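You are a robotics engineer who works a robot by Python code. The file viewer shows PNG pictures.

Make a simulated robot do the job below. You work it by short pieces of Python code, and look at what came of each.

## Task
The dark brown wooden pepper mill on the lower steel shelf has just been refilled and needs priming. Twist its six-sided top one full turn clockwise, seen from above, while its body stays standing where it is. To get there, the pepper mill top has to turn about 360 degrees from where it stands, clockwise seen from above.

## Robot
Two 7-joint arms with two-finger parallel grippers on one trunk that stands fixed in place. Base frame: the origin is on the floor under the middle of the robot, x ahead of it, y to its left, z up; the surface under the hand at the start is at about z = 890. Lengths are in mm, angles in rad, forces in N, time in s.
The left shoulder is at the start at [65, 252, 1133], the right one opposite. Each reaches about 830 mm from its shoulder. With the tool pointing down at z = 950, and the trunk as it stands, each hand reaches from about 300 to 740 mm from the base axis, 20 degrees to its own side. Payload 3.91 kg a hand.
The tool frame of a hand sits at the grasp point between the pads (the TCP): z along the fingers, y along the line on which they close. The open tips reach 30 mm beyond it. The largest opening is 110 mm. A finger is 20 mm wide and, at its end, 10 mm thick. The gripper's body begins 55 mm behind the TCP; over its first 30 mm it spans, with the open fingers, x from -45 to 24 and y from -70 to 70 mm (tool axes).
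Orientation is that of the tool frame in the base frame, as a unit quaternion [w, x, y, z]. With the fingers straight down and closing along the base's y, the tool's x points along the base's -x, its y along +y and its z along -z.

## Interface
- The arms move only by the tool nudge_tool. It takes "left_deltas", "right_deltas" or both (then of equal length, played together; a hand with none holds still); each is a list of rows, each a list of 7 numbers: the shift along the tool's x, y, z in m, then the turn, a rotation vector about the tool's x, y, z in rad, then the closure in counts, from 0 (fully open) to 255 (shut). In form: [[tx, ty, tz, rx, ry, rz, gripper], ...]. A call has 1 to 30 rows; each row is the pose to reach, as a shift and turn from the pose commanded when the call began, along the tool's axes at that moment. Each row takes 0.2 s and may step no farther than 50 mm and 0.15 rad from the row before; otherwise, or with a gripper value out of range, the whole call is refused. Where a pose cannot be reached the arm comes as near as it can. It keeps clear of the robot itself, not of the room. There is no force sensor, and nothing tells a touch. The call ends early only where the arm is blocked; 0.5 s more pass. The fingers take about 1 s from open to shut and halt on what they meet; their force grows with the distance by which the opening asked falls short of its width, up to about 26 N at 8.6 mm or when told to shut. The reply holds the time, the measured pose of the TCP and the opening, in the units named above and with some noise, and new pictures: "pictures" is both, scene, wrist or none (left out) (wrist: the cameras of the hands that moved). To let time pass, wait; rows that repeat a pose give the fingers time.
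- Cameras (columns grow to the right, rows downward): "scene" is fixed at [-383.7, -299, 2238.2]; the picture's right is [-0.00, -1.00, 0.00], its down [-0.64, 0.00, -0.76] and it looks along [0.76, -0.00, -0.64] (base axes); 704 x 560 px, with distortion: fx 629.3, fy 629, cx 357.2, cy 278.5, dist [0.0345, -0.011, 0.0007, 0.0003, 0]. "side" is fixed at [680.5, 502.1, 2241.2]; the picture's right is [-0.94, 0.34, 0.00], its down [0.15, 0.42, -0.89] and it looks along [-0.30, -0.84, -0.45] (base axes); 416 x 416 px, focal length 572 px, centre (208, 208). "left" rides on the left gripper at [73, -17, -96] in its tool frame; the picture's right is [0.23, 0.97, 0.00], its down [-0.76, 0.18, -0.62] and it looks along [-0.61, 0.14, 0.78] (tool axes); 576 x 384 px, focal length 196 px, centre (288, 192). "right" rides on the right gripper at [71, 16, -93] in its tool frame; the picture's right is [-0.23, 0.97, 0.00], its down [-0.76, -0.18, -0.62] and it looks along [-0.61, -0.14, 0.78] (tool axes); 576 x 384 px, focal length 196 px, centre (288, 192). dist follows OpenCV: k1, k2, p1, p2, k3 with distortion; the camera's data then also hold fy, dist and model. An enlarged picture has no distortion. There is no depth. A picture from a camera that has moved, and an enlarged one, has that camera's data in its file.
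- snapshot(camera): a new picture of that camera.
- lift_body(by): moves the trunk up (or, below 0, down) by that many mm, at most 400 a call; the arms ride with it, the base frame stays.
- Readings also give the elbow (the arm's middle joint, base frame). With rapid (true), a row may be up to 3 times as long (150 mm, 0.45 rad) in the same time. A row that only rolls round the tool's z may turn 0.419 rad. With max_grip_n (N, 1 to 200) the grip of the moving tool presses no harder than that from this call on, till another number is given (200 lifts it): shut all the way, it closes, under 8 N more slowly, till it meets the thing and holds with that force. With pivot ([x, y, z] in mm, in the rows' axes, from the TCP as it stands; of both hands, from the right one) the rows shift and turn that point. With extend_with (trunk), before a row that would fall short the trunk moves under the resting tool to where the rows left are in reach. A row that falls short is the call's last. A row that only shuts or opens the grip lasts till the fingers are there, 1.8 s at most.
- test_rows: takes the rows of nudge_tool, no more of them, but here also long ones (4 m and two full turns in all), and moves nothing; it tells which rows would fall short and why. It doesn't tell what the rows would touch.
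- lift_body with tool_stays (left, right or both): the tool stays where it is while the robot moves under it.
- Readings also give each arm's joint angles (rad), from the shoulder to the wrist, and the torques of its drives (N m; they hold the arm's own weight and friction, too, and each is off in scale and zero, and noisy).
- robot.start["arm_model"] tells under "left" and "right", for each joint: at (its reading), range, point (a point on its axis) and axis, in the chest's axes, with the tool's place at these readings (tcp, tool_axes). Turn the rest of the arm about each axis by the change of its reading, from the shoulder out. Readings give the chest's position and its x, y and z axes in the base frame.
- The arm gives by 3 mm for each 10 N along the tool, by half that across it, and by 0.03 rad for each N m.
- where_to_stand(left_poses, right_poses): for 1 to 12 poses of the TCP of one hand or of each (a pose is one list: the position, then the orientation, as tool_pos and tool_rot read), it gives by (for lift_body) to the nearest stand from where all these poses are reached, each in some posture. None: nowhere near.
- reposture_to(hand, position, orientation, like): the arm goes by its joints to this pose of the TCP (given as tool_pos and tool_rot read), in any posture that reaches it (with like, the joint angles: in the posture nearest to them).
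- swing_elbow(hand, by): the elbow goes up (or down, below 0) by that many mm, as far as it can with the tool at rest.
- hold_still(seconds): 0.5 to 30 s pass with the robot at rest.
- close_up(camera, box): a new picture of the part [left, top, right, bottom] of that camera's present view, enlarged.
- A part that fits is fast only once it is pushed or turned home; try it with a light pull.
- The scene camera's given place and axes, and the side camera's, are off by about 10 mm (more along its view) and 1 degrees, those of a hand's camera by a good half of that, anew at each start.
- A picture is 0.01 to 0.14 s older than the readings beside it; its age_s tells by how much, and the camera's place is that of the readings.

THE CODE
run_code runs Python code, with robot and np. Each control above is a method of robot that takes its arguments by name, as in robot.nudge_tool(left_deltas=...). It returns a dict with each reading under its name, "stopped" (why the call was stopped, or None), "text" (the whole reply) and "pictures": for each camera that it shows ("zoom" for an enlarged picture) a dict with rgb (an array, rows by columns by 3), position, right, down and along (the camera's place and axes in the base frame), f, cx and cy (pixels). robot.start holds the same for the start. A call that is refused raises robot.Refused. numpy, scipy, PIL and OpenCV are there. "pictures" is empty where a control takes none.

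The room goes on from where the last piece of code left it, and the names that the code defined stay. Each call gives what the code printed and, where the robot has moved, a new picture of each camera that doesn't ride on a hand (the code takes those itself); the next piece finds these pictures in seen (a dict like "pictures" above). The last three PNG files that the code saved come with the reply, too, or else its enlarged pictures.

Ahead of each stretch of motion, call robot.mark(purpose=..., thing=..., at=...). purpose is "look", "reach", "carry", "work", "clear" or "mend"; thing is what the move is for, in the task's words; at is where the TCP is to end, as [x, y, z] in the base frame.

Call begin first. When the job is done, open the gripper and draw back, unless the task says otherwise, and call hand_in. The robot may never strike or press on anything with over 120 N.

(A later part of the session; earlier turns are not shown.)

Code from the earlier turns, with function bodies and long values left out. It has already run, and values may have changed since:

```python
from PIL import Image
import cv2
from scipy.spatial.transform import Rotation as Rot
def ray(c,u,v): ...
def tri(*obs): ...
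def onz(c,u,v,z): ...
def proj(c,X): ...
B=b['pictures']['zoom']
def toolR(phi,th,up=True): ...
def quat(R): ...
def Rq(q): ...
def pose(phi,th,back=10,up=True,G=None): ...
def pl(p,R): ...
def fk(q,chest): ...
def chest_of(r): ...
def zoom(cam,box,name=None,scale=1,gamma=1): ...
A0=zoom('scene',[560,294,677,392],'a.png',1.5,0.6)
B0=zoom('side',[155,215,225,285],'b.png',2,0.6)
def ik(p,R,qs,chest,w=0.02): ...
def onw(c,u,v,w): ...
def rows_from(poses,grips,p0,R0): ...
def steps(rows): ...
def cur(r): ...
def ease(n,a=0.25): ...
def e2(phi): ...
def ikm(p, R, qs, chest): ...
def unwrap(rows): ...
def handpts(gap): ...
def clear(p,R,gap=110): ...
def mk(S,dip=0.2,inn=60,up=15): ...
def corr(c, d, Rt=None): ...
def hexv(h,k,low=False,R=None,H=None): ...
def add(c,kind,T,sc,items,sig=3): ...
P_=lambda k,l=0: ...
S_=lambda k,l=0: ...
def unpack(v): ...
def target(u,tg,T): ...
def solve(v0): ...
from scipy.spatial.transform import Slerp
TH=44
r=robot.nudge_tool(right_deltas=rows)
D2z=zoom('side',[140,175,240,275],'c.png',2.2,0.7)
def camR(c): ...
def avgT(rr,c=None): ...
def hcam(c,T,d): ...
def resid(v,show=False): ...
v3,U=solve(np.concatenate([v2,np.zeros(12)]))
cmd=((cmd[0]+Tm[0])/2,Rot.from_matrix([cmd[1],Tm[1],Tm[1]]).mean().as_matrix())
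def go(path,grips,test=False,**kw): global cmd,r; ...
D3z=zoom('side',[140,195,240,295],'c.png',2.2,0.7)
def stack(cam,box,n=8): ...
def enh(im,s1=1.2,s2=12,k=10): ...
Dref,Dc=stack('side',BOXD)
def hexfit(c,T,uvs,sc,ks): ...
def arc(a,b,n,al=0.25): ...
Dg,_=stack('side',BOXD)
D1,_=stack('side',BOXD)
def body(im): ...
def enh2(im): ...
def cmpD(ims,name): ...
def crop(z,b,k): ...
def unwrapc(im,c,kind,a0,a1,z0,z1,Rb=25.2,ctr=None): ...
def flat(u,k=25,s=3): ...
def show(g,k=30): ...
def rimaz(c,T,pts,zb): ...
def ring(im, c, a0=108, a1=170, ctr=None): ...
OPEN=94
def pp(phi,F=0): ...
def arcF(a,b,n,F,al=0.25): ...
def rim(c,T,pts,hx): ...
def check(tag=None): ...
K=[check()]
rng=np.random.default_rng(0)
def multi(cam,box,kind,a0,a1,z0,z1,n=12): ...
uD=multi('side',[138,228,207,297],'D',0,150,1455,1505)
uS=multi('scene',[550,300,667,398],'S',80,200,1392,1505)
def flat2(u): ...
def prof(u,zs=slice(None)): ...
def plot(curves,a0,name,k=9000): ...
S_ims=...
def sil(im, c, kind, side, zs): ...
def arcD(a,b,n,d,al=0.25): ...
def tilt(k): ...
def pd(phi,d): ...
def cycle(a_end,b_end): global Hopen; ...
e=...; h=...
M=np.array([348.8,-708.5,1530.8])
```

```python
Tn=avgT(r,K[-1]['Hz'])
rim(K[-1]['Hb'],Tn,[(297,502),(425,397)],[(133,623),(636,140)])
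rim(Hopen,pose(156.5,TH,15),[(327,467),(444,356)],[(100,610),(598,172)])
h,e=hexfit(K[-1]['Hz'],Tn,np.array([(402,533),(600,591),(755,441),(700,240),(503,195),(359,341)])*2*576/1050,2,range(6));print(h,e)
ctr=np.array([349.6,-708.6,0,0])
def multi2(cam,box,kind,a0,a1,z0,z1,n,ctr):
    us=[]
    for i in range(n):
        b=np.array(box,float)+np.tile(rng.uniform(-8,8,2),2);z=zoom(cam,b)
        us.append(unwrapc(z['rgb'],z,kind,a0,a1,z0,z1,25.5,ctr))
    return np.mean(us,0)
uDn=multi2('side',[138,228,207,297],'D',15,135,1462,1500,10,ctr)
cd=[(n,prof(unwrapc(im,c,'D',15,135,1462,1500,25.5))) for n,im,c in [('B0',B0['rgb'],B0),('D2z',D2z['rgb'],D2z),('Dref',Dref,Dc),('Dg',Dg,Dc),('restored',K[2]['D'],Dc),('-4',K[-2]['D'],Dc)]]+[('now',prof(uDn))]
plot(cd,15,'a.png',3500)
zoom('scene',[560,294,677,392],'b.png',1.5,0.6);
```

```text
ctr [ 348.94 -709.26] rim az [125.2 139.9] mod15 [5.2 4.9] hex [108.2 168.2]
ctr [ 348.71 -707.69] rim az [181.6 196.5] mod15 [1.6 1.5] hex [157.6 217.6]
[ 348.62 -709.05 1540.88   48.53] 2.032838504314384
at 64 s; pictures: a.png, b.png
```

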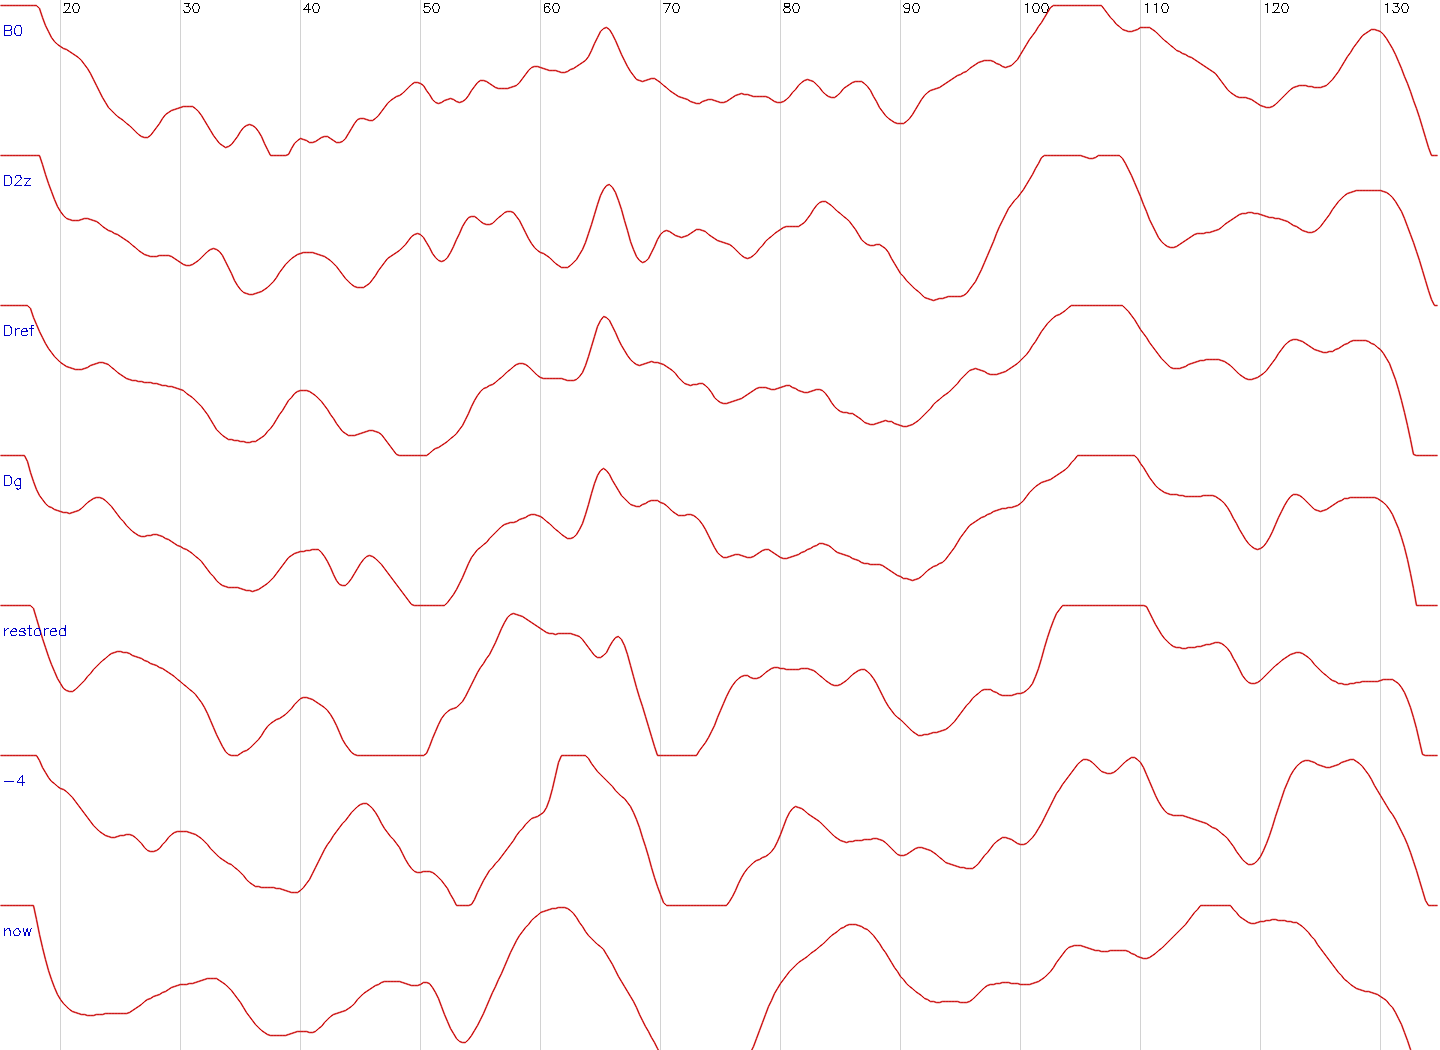

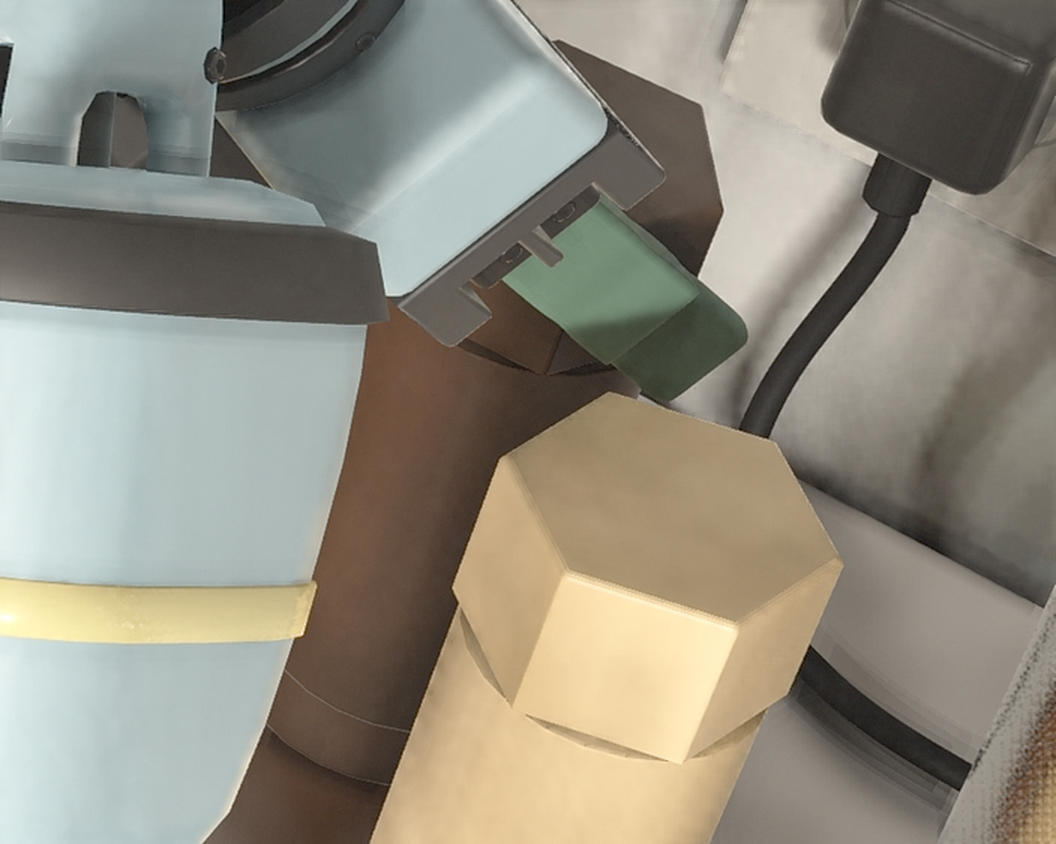

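```python
ctr=np.array([348.9,-709.0,0,0])
uSn=multi2('scene',[550,300,667,398],'S',80,200,1392,1505,24,ctr)
def hp(u,s1=2,s2=10):
    g=np.log(u.mean(2)+3);g=cv2.GaussianBlur(g,(0,0),sigmaX=s1,sigmaY=12);return g-cv2.GaussianBlur(g,(0,0),sigmaX=s2,sigmaY=0.1)
uI=np.mean([unwrapc(im,c,'S',80,200,1392,1505,25.5) for n,im,c in S_ims[:3]],0)
u10=np.mean([unwrapc(im,c,'S',80,200,1392,1505,25.5) for n,im,c in S_ims[3:5]],0)
ims=[show(hp(u),70)[:,:340] for u in (uI,u10,uS.mean(0),uSn)]
im=np.dstack([np.hstack(ims)]*3).copy()
for j in range(4):
    for a in range(80,165,10): cv2.putText(im,str(a),(j*340+(a-80)*4-8,745),0,0.4,(255,0,0));cv2.line(im,(j*340+(a-80)*4,720),(j*340+(a-80)*4,732),(255,0,0))
Image.fromarray(im).save('a.png')
uDn=multi2('side',[138,228,207,297],'D',0,150,1455,1505,24,ctr)
uDI=np.mean([unwrapc(im,c,'D',0,150,1455,1505,25.5) for im,c in [(B0['rgb'],B0),(D2z['rgb'],D2z),(D3z['rgb'],D3z),(Dref,Dc),(Dg,Dc),(B['rgb'],B)]],0)
uD10=np.mean([unwrapc(im,c,'D',0,150,1455,1505,25.5) for im,c in [(D1,Dc),(K[0]['D'],Dc)]],0)
im=np.dstack([np.vstack([show(hp(u),70)[:300] for u in (uDI,uD10,uD.mean(0),uDn)])]*3).copy()
for j in range(4):
    for a in range(10,150,10): cv2.putText(im,str(a),(a*4-8,j*300+295),0,0.4,(255,0,0));cv2.line(im,(a*4,j*300+272),(a*4,j*300+282),(255,0,0))
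Image.fromarray(im).resize((1200,1200)).save('b.png')
```

```text
at 64 s; pictures: a.png, b.png
```

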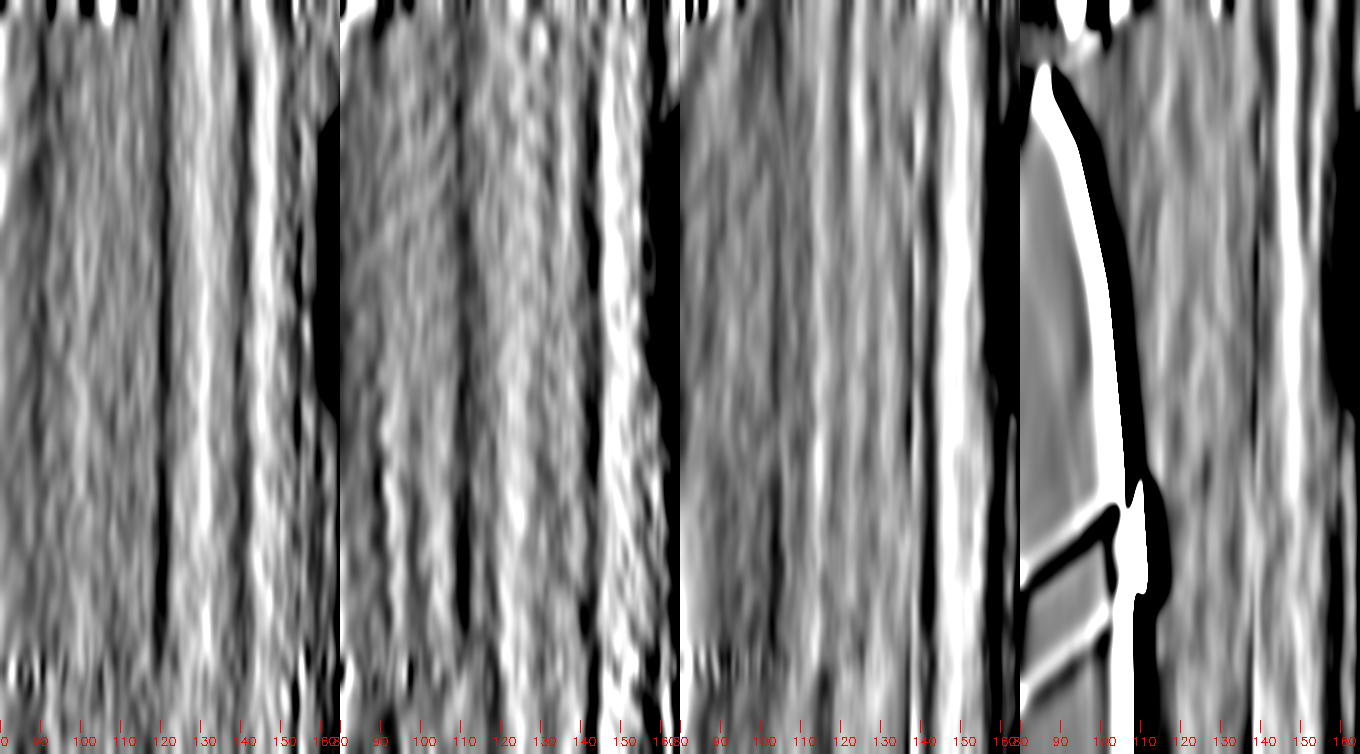

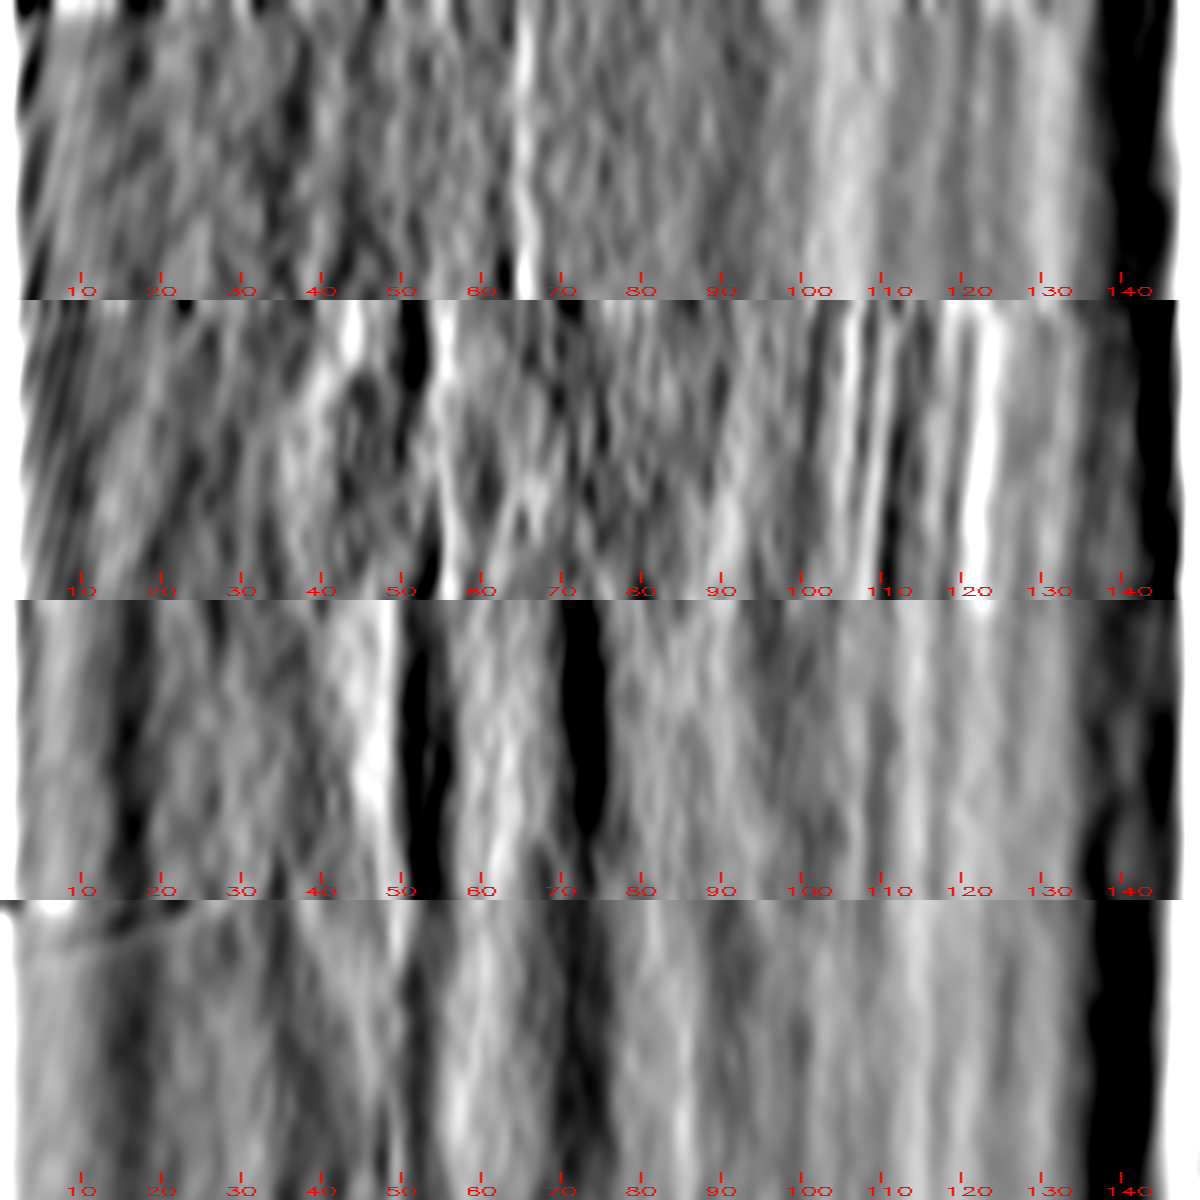

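```python
path=[pd(104.5,8),pd(104.5,10),pd(104.5,10)]+arcD(104.5,90.5,5,10)
robot.mark(purpose="work",thing="pepper mill top",at=[round(float(x)) for x in path[-1][0]])
go(path,[255]*len(path))
K.append(check());tilt(K[-1])
uSm=multi2('scene',[550,300,667,398],'S',80,200,1392,1505,20,ctr)
def strip(us,name):
    im=np.dstack([np.hstack([show(hp(u),70)[:,:340] for u in us])]*3).copy()
    for j in range(len(us)):
        for a in range(90,165,10): cv2.putText(im,str(a),(j*340+(a-80)*4-8,745),0,0.4,(255,0,0));cv2.line(im,(j*340+(a-80)*4,720),(j*340+(a-80)*4,732),(255,0,0))
    Image.fromarray(im).save(name)
strip([uI,u10,uS.mean(0),uSm],'b.png')
```

```text
t 65.8 stopped None gap 54.6 err [0.97 2.5  3.57] [-0.46  0.02  0.04] q [2.683, 0.864, -1.861, 0.716, -2.381, 1.955, 0.84] tau [9.43, -10.33, 3.05, -0.65, 0.28, 0.5, -0.06] [-15.5, 1.1, 1261.6]
S [26.95 26.9  26.8  26.7 ] D [26.35 27.2 ] [24.45 24.75]
at 66 s; pictures: scene, side, a.png, b.png
```

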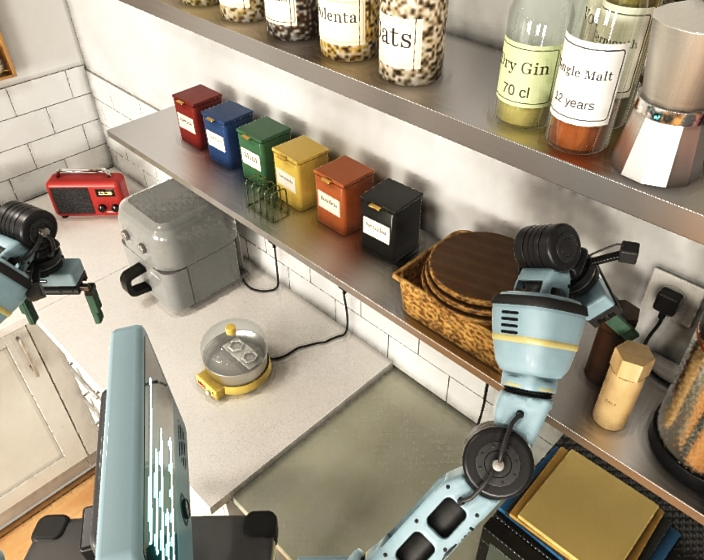

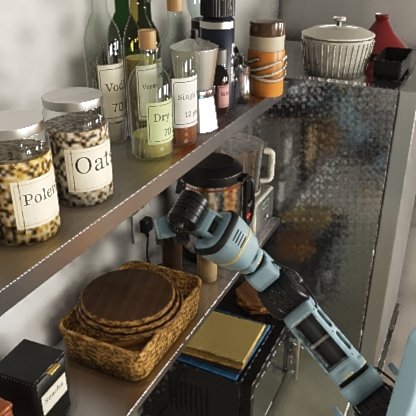

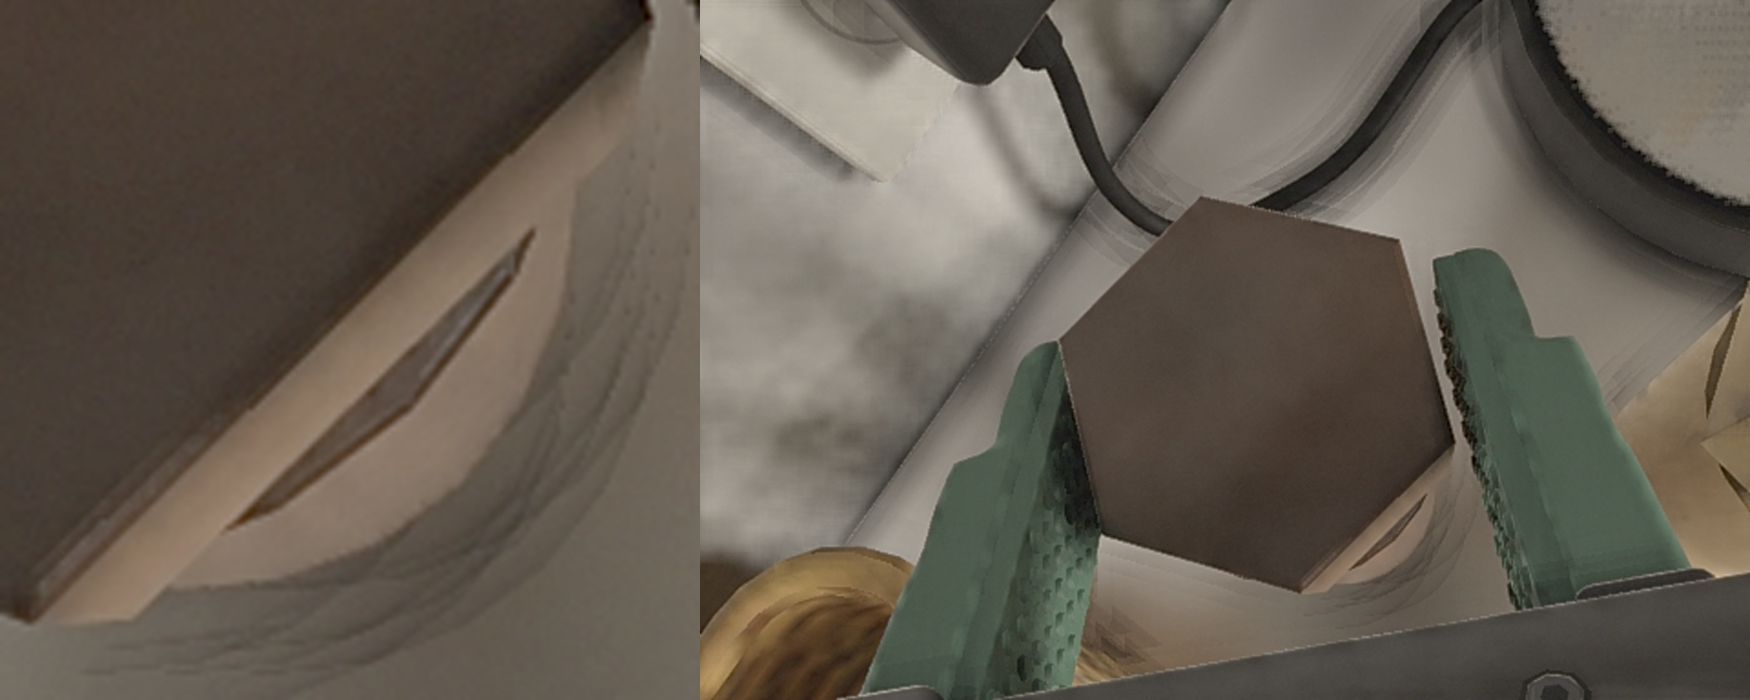

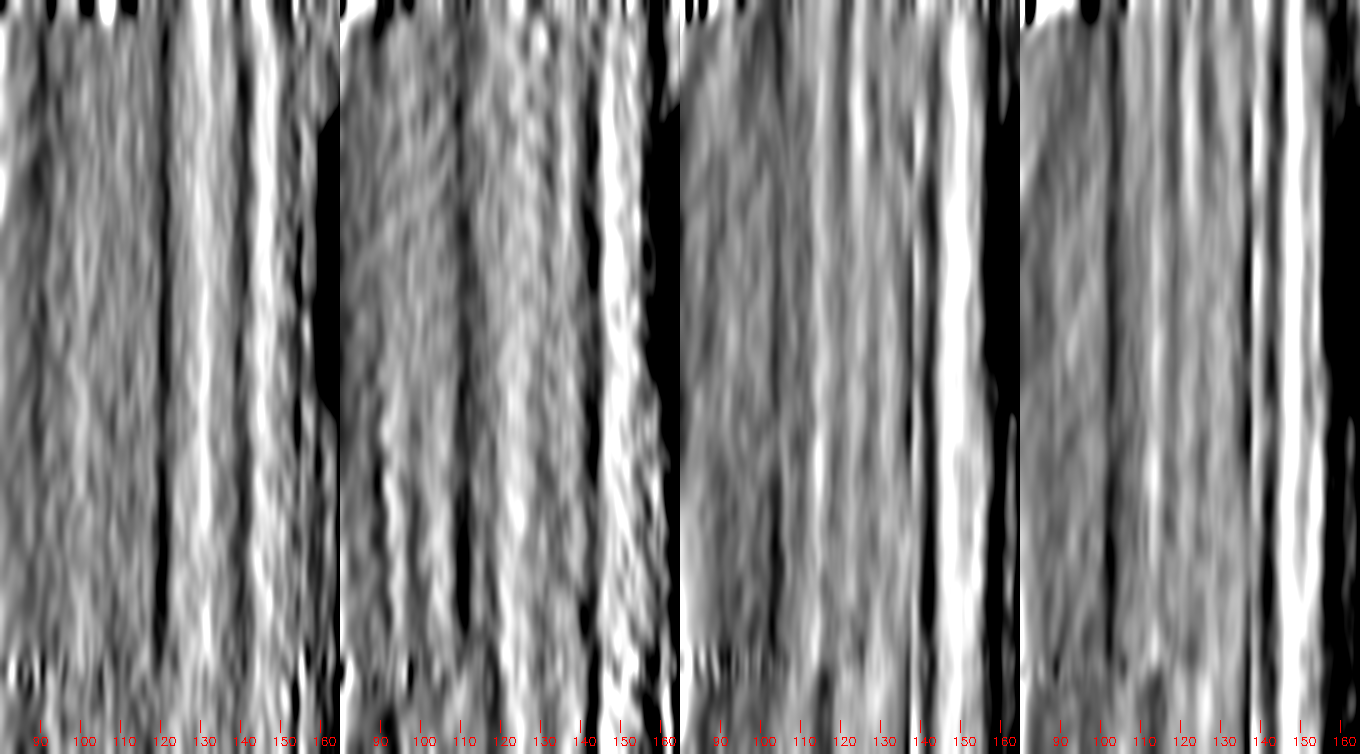

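```python
Tn=avgT(r,K[-1]['Hz'])
rim(K[-1]['Hb'],Tn,[(268,514),(408,412),(518,272)],[(130,620),(634,140)])
h,e=hexfit(K[-1]['Hz'],Tn,np.array([(401,534),(600,592),(755,441),(700,240),(502,196),(358,342)])*2*576/1050,2,range(6));print(h,e)
strip([unwrapc(K[i]['A'],A0,'S',80,200,1392,1505,25.5,ctr) for i in (3,4,5,6,8)],'a.png')
```

```text
ctr [ 349.99 -708.97] rim az [108.3 123.8 139.6] mod15 [3.3 3.8 4.6] hex [ 93.9 153.9]
[ 349.85 -708.47 1541.09   34.64] 2.19163045406259
at 66 s; pictures: a.png
```

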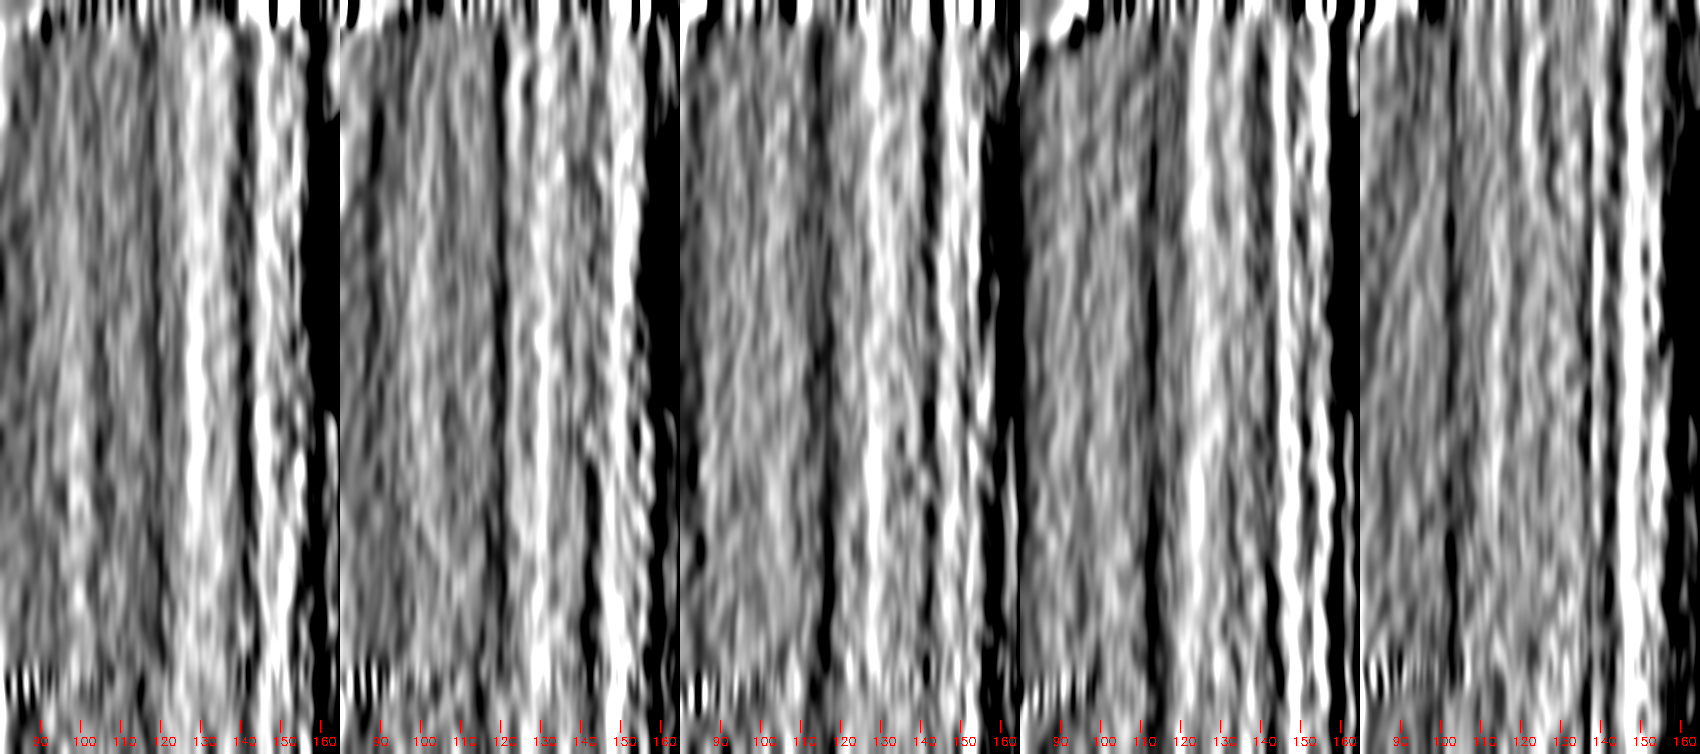

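```python
def pn(phi,d): return pose(phi,TH+0.77,15,G=M+[0,0,-d]-e2(phi)*2.2)
path=[pn(90.5,6.2),pn(90.5,3.8),pn(90.5,3.8)]+[pn(90.5+17*s,3.8) for s in ease(5)]+[pn(107.5,3.8),pn(107.5,6.4)]
robot.mark(purpose="mend",thing="pepper mill body",at=[round(float(x)) for x in path[-1][0]])
go(path,[255]*len(path))
K.append(check())
```

```text
t 68.5 stopped None gap 54.6 err [-0.5  -0.51  0.14] [ 0.29  0.01 -0.4 ] q [2.749, 0.988, -1.801, 0.904, -2.3, 1.916, 0.675] tau [10.88, -15.29, 4.21, 0.77, -0.47, -0.77, -0.21] [-15.8, -1.0, 1262.2]
at 69 s; pictures: scene, side, a.png
```

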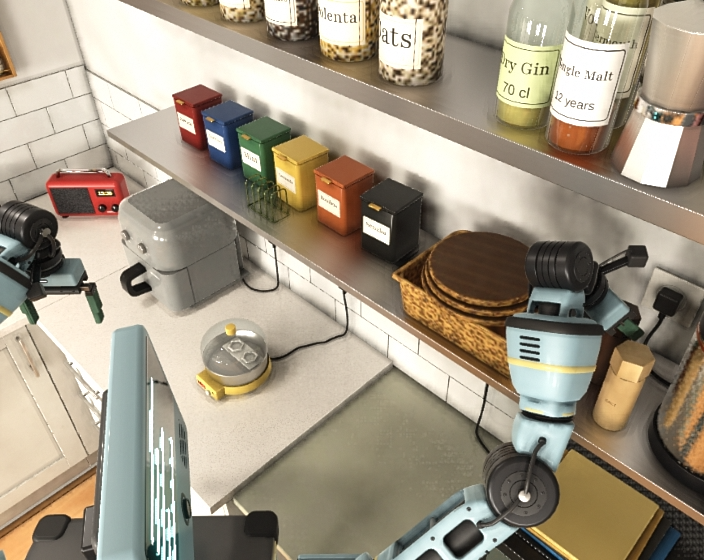

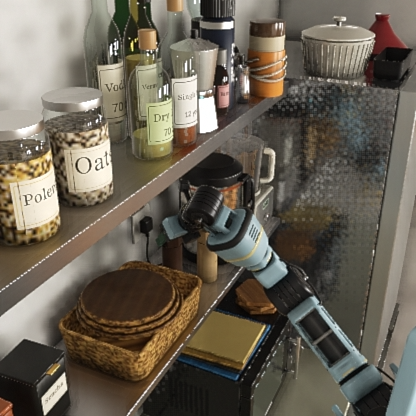

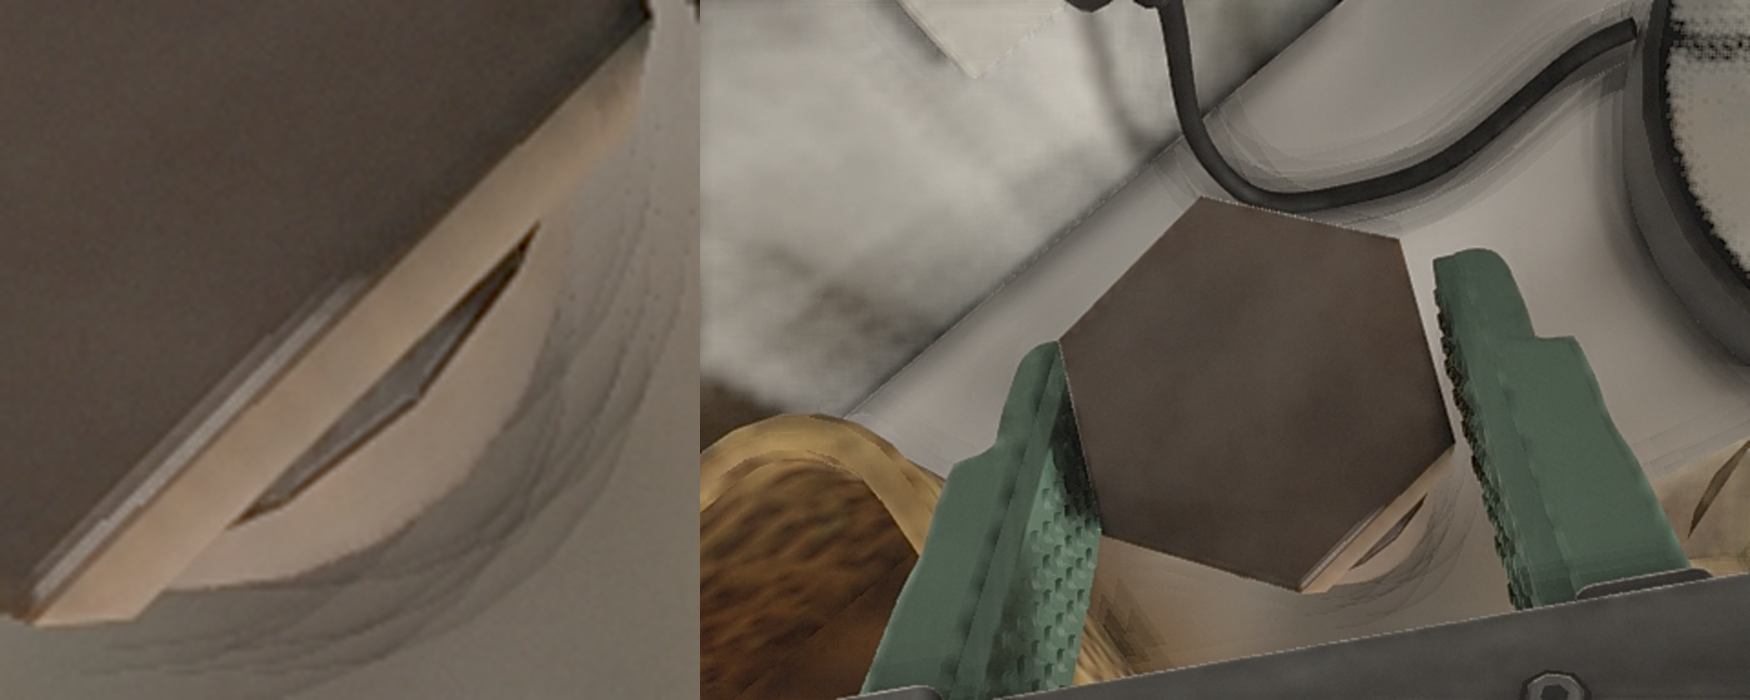

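```python
Tn=avgT(r,K[-1]['Hz']);rim(K[-1]['Hb'],Tn,[(283,506),(415,404)],[(132,619),(636,138)])
chT=chest_of(r);sh=fk(np.array(r['right_joint angles']),chT)[2][1]
Pa=cmd[0];Pe=np.array([385.,-535,1610]);Re=toolR(118,26)
B1=Pa+[0,0,75]+e2(107)*5;B2=Pa+[15,70,80]
sl=Slerp([0,1],Rot.from_matrix([cmd[1],Re]));S=ease(16,0.25)
pathw=[cmd]+[((1-s)**3*Pa+3*s*(1-s)**2*B1+3*s*s*(1-s)*B2+s**3*Pe,sl(np.clip((s-0.1)/0.9,0,1)).as_matrix()) for s in S]
grips=[OPEN]+[float(OPEN*np.clip((0.85-s)/0.35,0,1)) for s in S]
q=np.array(r['right_joint angles'])
for (p,R),g in zip(pathw,grips):
    q,m,e=ikm(p,R,q,chT);P=p+handpts(110-g*0.436)@R.T
    ds=[np.hypot(np.maximum(np.linalg.norm(P[:,:2]-c_,axis=1)-27.7,0),np.maximum(P[:,2]-1541,0)).min().round() for c_ in (M[:2],U['salt'][:2])]
    print(p,round(g),ds,clear(p+[0,0,9],R,75),round(m,2),round(np.linalg.norm(p-190*R[:,2]-sh)))
go(pathw,grips,test=True)
```

```text
ctr [ 348.38 -709.47] rim az [126.2 141.1] mod15 [6.2 6.1] hex [110.5 170.5]
[ 346.26 -700.44 1534.96] 94 [np.float64(7.0), np.float64(6.0)] (0, 77) 0.13 600
[ 346.22 -700.27 1537.28] 94 [np.float64(7.0), np.float64(7.0)] (0, 75) 0.13 602
[ 346.17 -699.53 1543.98] 94 [np.float64(7.0), np.float64(8.0)] (0, 68) 0.14 606
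[ 346.31 -697.53 1554.26] 94 [np.float64(6.0), np.float64(12.0)] (0, 58) 0.14 612
[ 346.97 -693.15 1566.91] 94 [np.float64(4.0), np.float64(22.0)] (0, 49) 0.15 614
[ 348.36 -686.   1579.03] 94 [np.float64(10.0), np.float64(29.0)] (8, 41) 0.15 613
[ 350.38 -676.63 1588.85] 94 [np.float64(21.0), np.float64(36.0)] (19, 35) 0.15 611
[ 353.   -665.17 1596.6 ] 94 [np.float64(29.0), np.float64(43.0)] (27, 34) 0.14 606
[ 356.18 -651.72 1602.47] 94 [np.float64(36.0), np.float64(51.0)] (33, 36) 0.13 600
[ 359.89 -636.38 1606.67] 72 [np.float64(43.0), np.float64(56.0)] (38, 41) 0.13 593
[ 364.08 -619.25 1609.42] 49 [np.float64(52.0), np.float64(63.0)] (41, 49) 0.12 584
[ 368.73 -600.44 1610.92] 27 [np.float64(61.0), np.float64(72.0)] (44, 51) 0.11 574
[ 373.79 -580.06 1611.37] 4 [np.float64(74.0), np.float64(83.0)] (77, 53) 0.1 564
[ 378.52 -561.02 1611.08] 0 [np.float64(87.0), np.float64(97.0)] (77, 54) 0.09 555
[ 382.07 -546.77 1610.56] 0 [np.float64(97.0), np.float64(109.0)] (77, 56) 0.09 549
[ 384.26 -537.97 1610.15] 0 [np.float64(104.0), np.float64(116.0)] (77, 57) 0.09 545
[ 385. -535. 1610.] 0 [np.float64(107.0), np.float64(119.0)] (77, 58) 0.09 544
(np.float64(21.00371655241524), np.float64(0.03471958702818624)) every row is in reach
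at 69 s; pictures: scene, side
```

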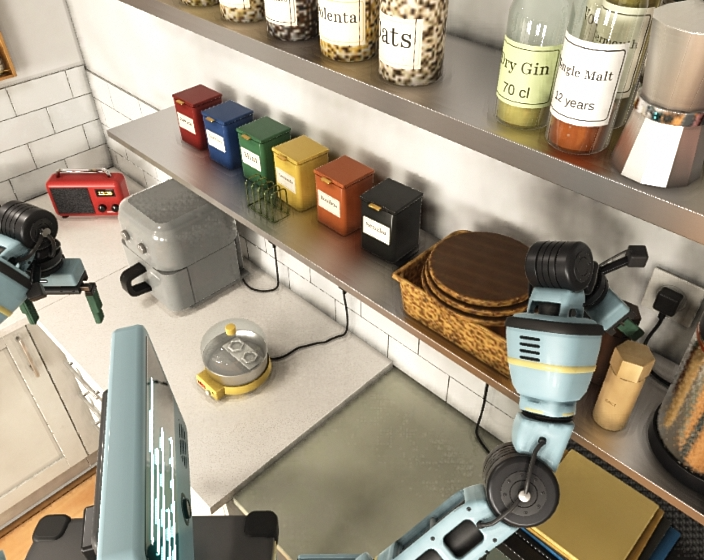

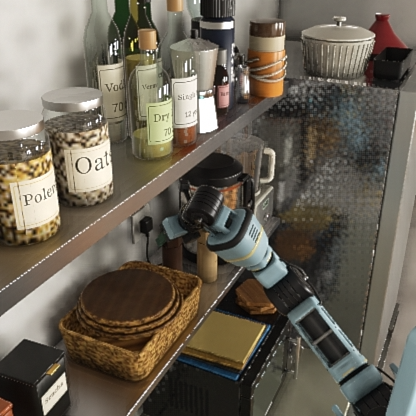

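```python
B2=Pa+[-15,70,80]
pathw=[cmd]+[((1-s)**3*Pa+3*s*(1-s)**2*B1+3*s*s*(1-s)*B2+s**3*Pe,sl(np.clip((s-0.2)/0.8,0,1)).as_matrix()) for s in S]
t=robot.test_rows(right_deltas=rows_from(pathw,grips,*cmd))['text'];print(t,[clear(p+[0,0,9],R,75) for p,R in pathw])
if 'every row' in t:
    robot.mark(purpose="clear",thing="pepper mill top",at=[385,-535,1610])
    go(pathw,grips)
    Af=zoom('scene',[560,294,677,392],None)
    Image.fromarray(np.hstack([crop(z['rgb'],(130,0,704,563),1.4) for z in (A0,Af)])).save('a.png')
    uSf=multi2('scene',[550,300,667,398],'S',80,200,1392,1505,16,ctr)
    strip([uI,uSf],'b.png')
    Bf=zoom('side',[155,215,225,285],None)
    Image.fromarray(np.hstack([crop(z['rgb'],(0,0,416,416),2) for z in (B0,Bf)])).save('c.png')
```

```text
every row is in reach [(0, 77), (0, 75), (0, 68), (0, 58), (0, 45), (8, 36), (18, 31), (26, 30), (33, 34), (38, 41), (41, 51), (43, 51), (77, 52), (77, 54), (77, 56), (77, 57), (77, 58)]
t 72.8 stopped None gap 107.5 err [-0.28 -0.43  1.67] [ 0.19  0.15 -0.1 ] q [2.761, 0.859, -1.745, 1.297, -2.297, 1.979, 0.874] tau [11.26, -10.34, 4.74, -1.73, -0.58, -0.62, -0.19] [-17.5, -0.5, 1262.2]
at 73 s; pictures: scene, side, a.png, b.png, c.png
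```

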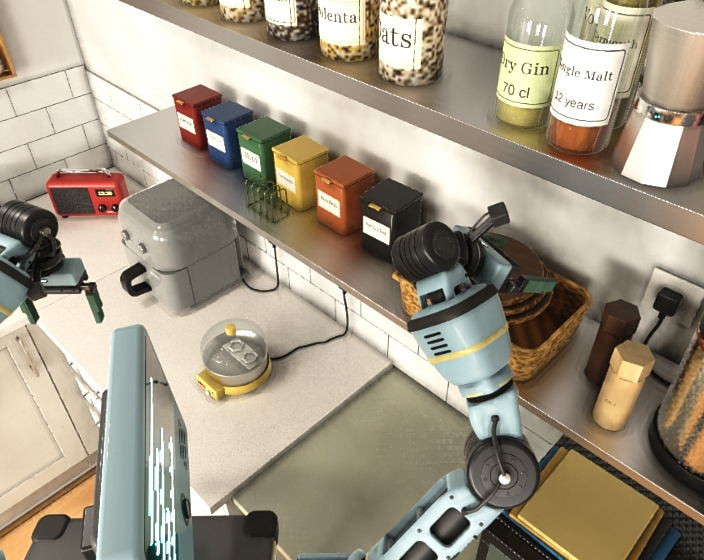

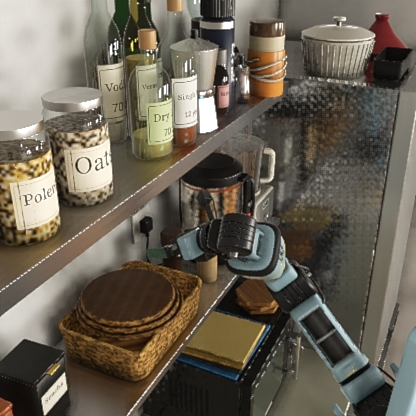

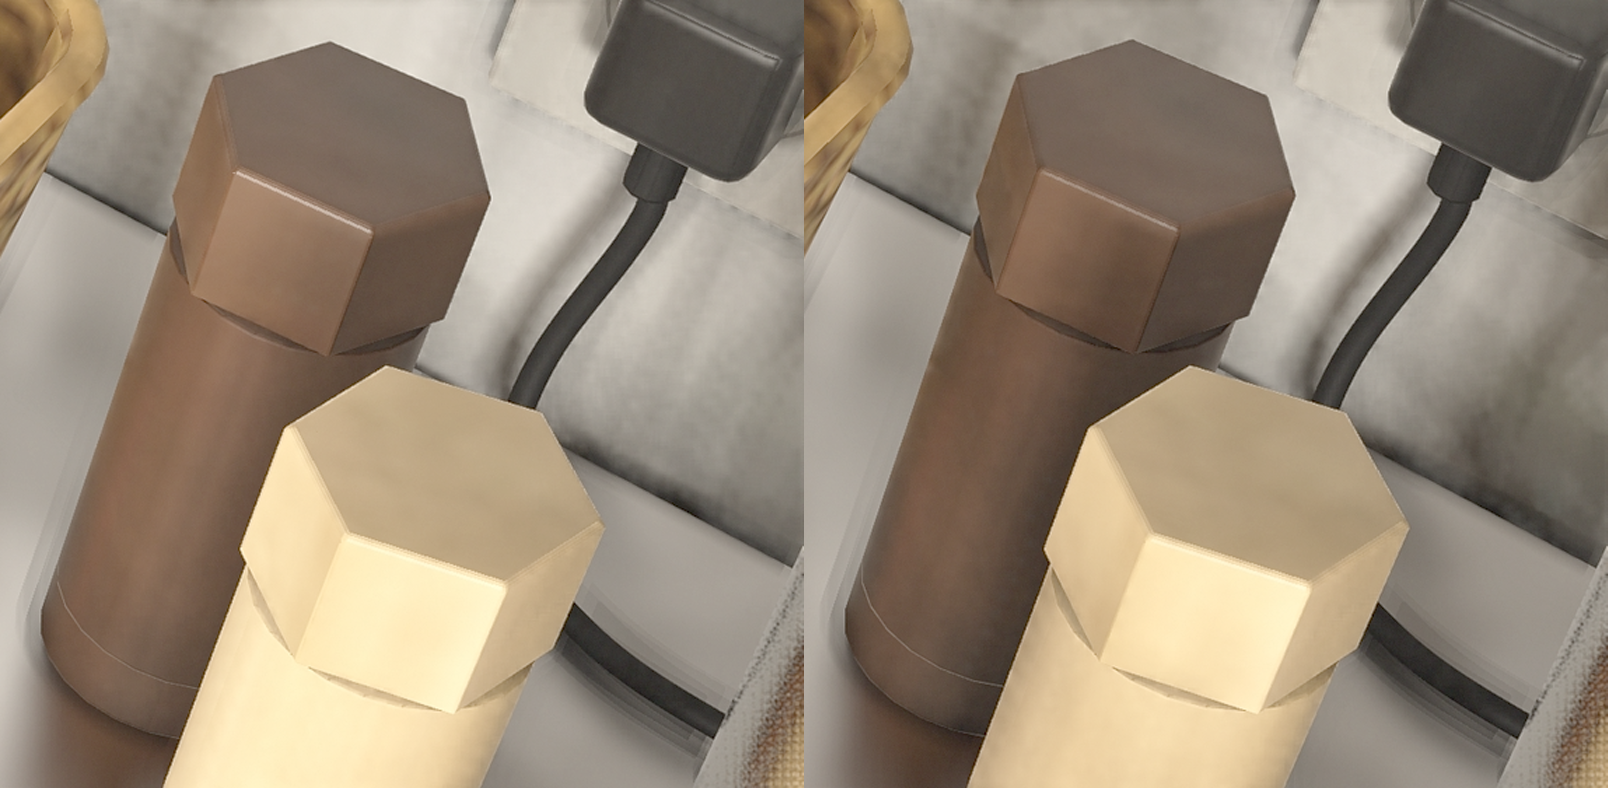

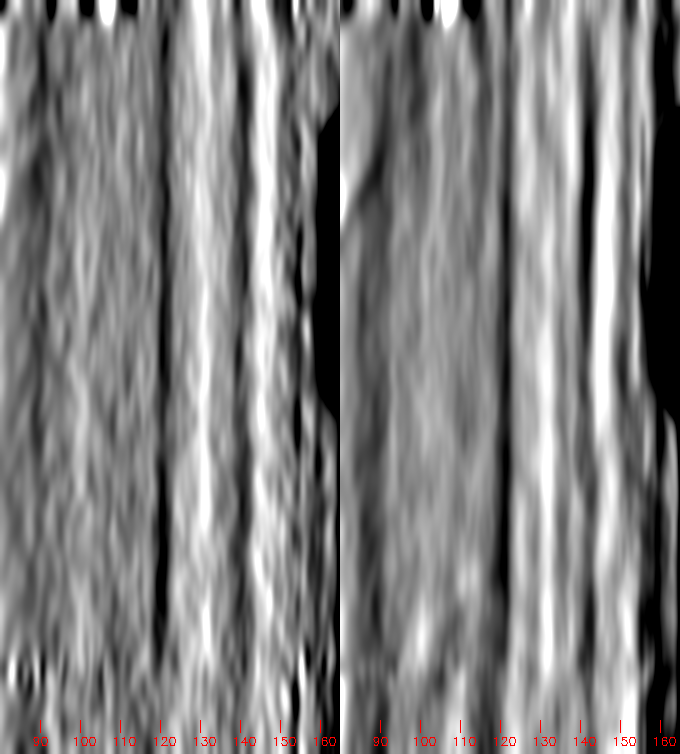

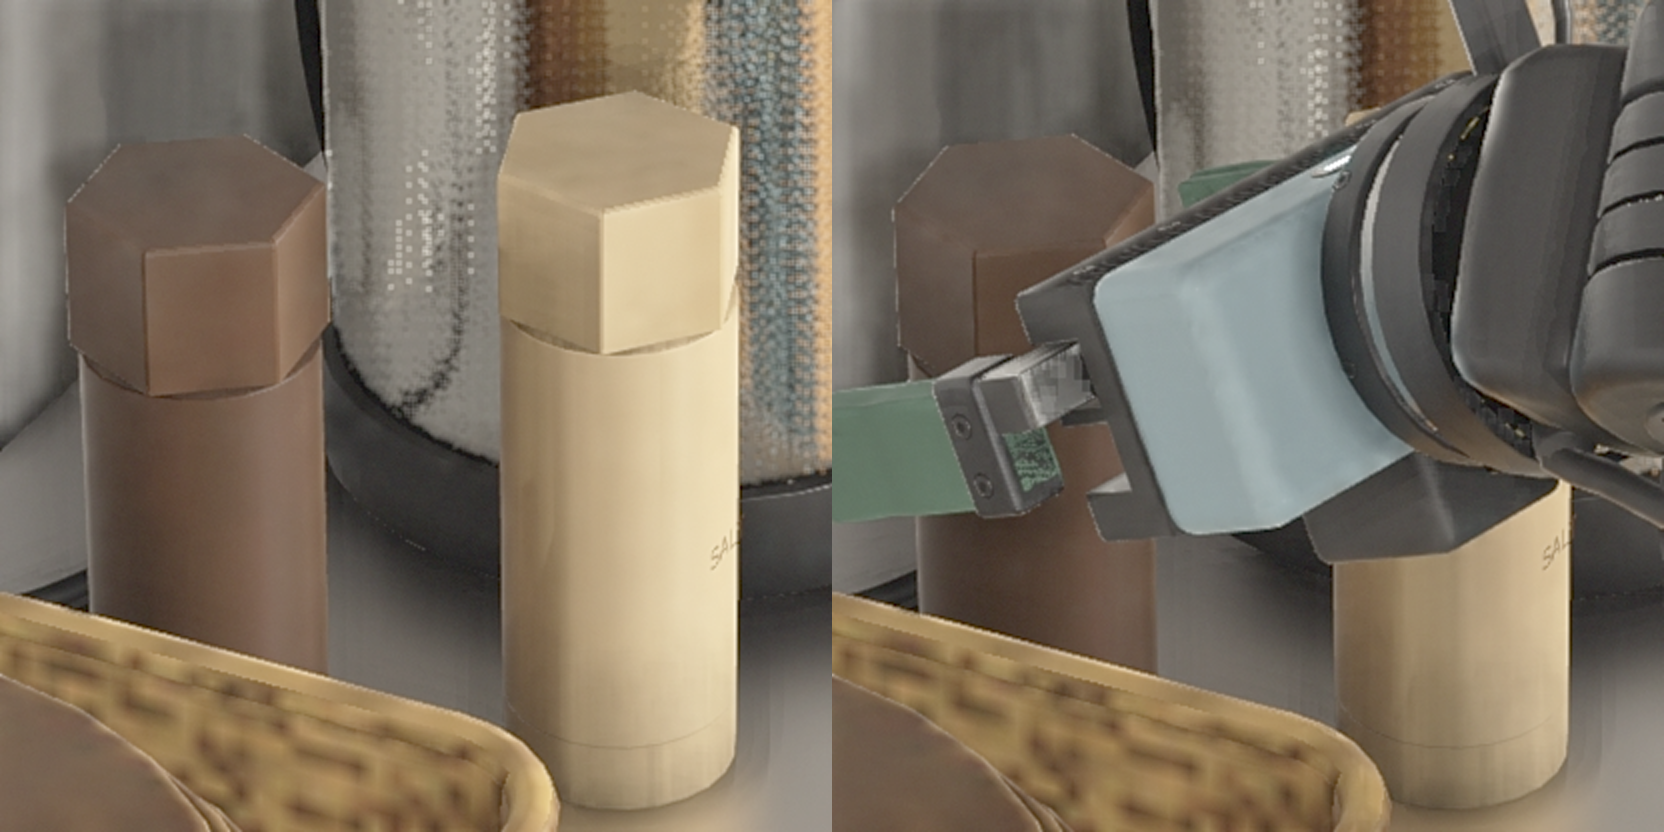

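Request:
hand_in()

```text
Handed in.
```

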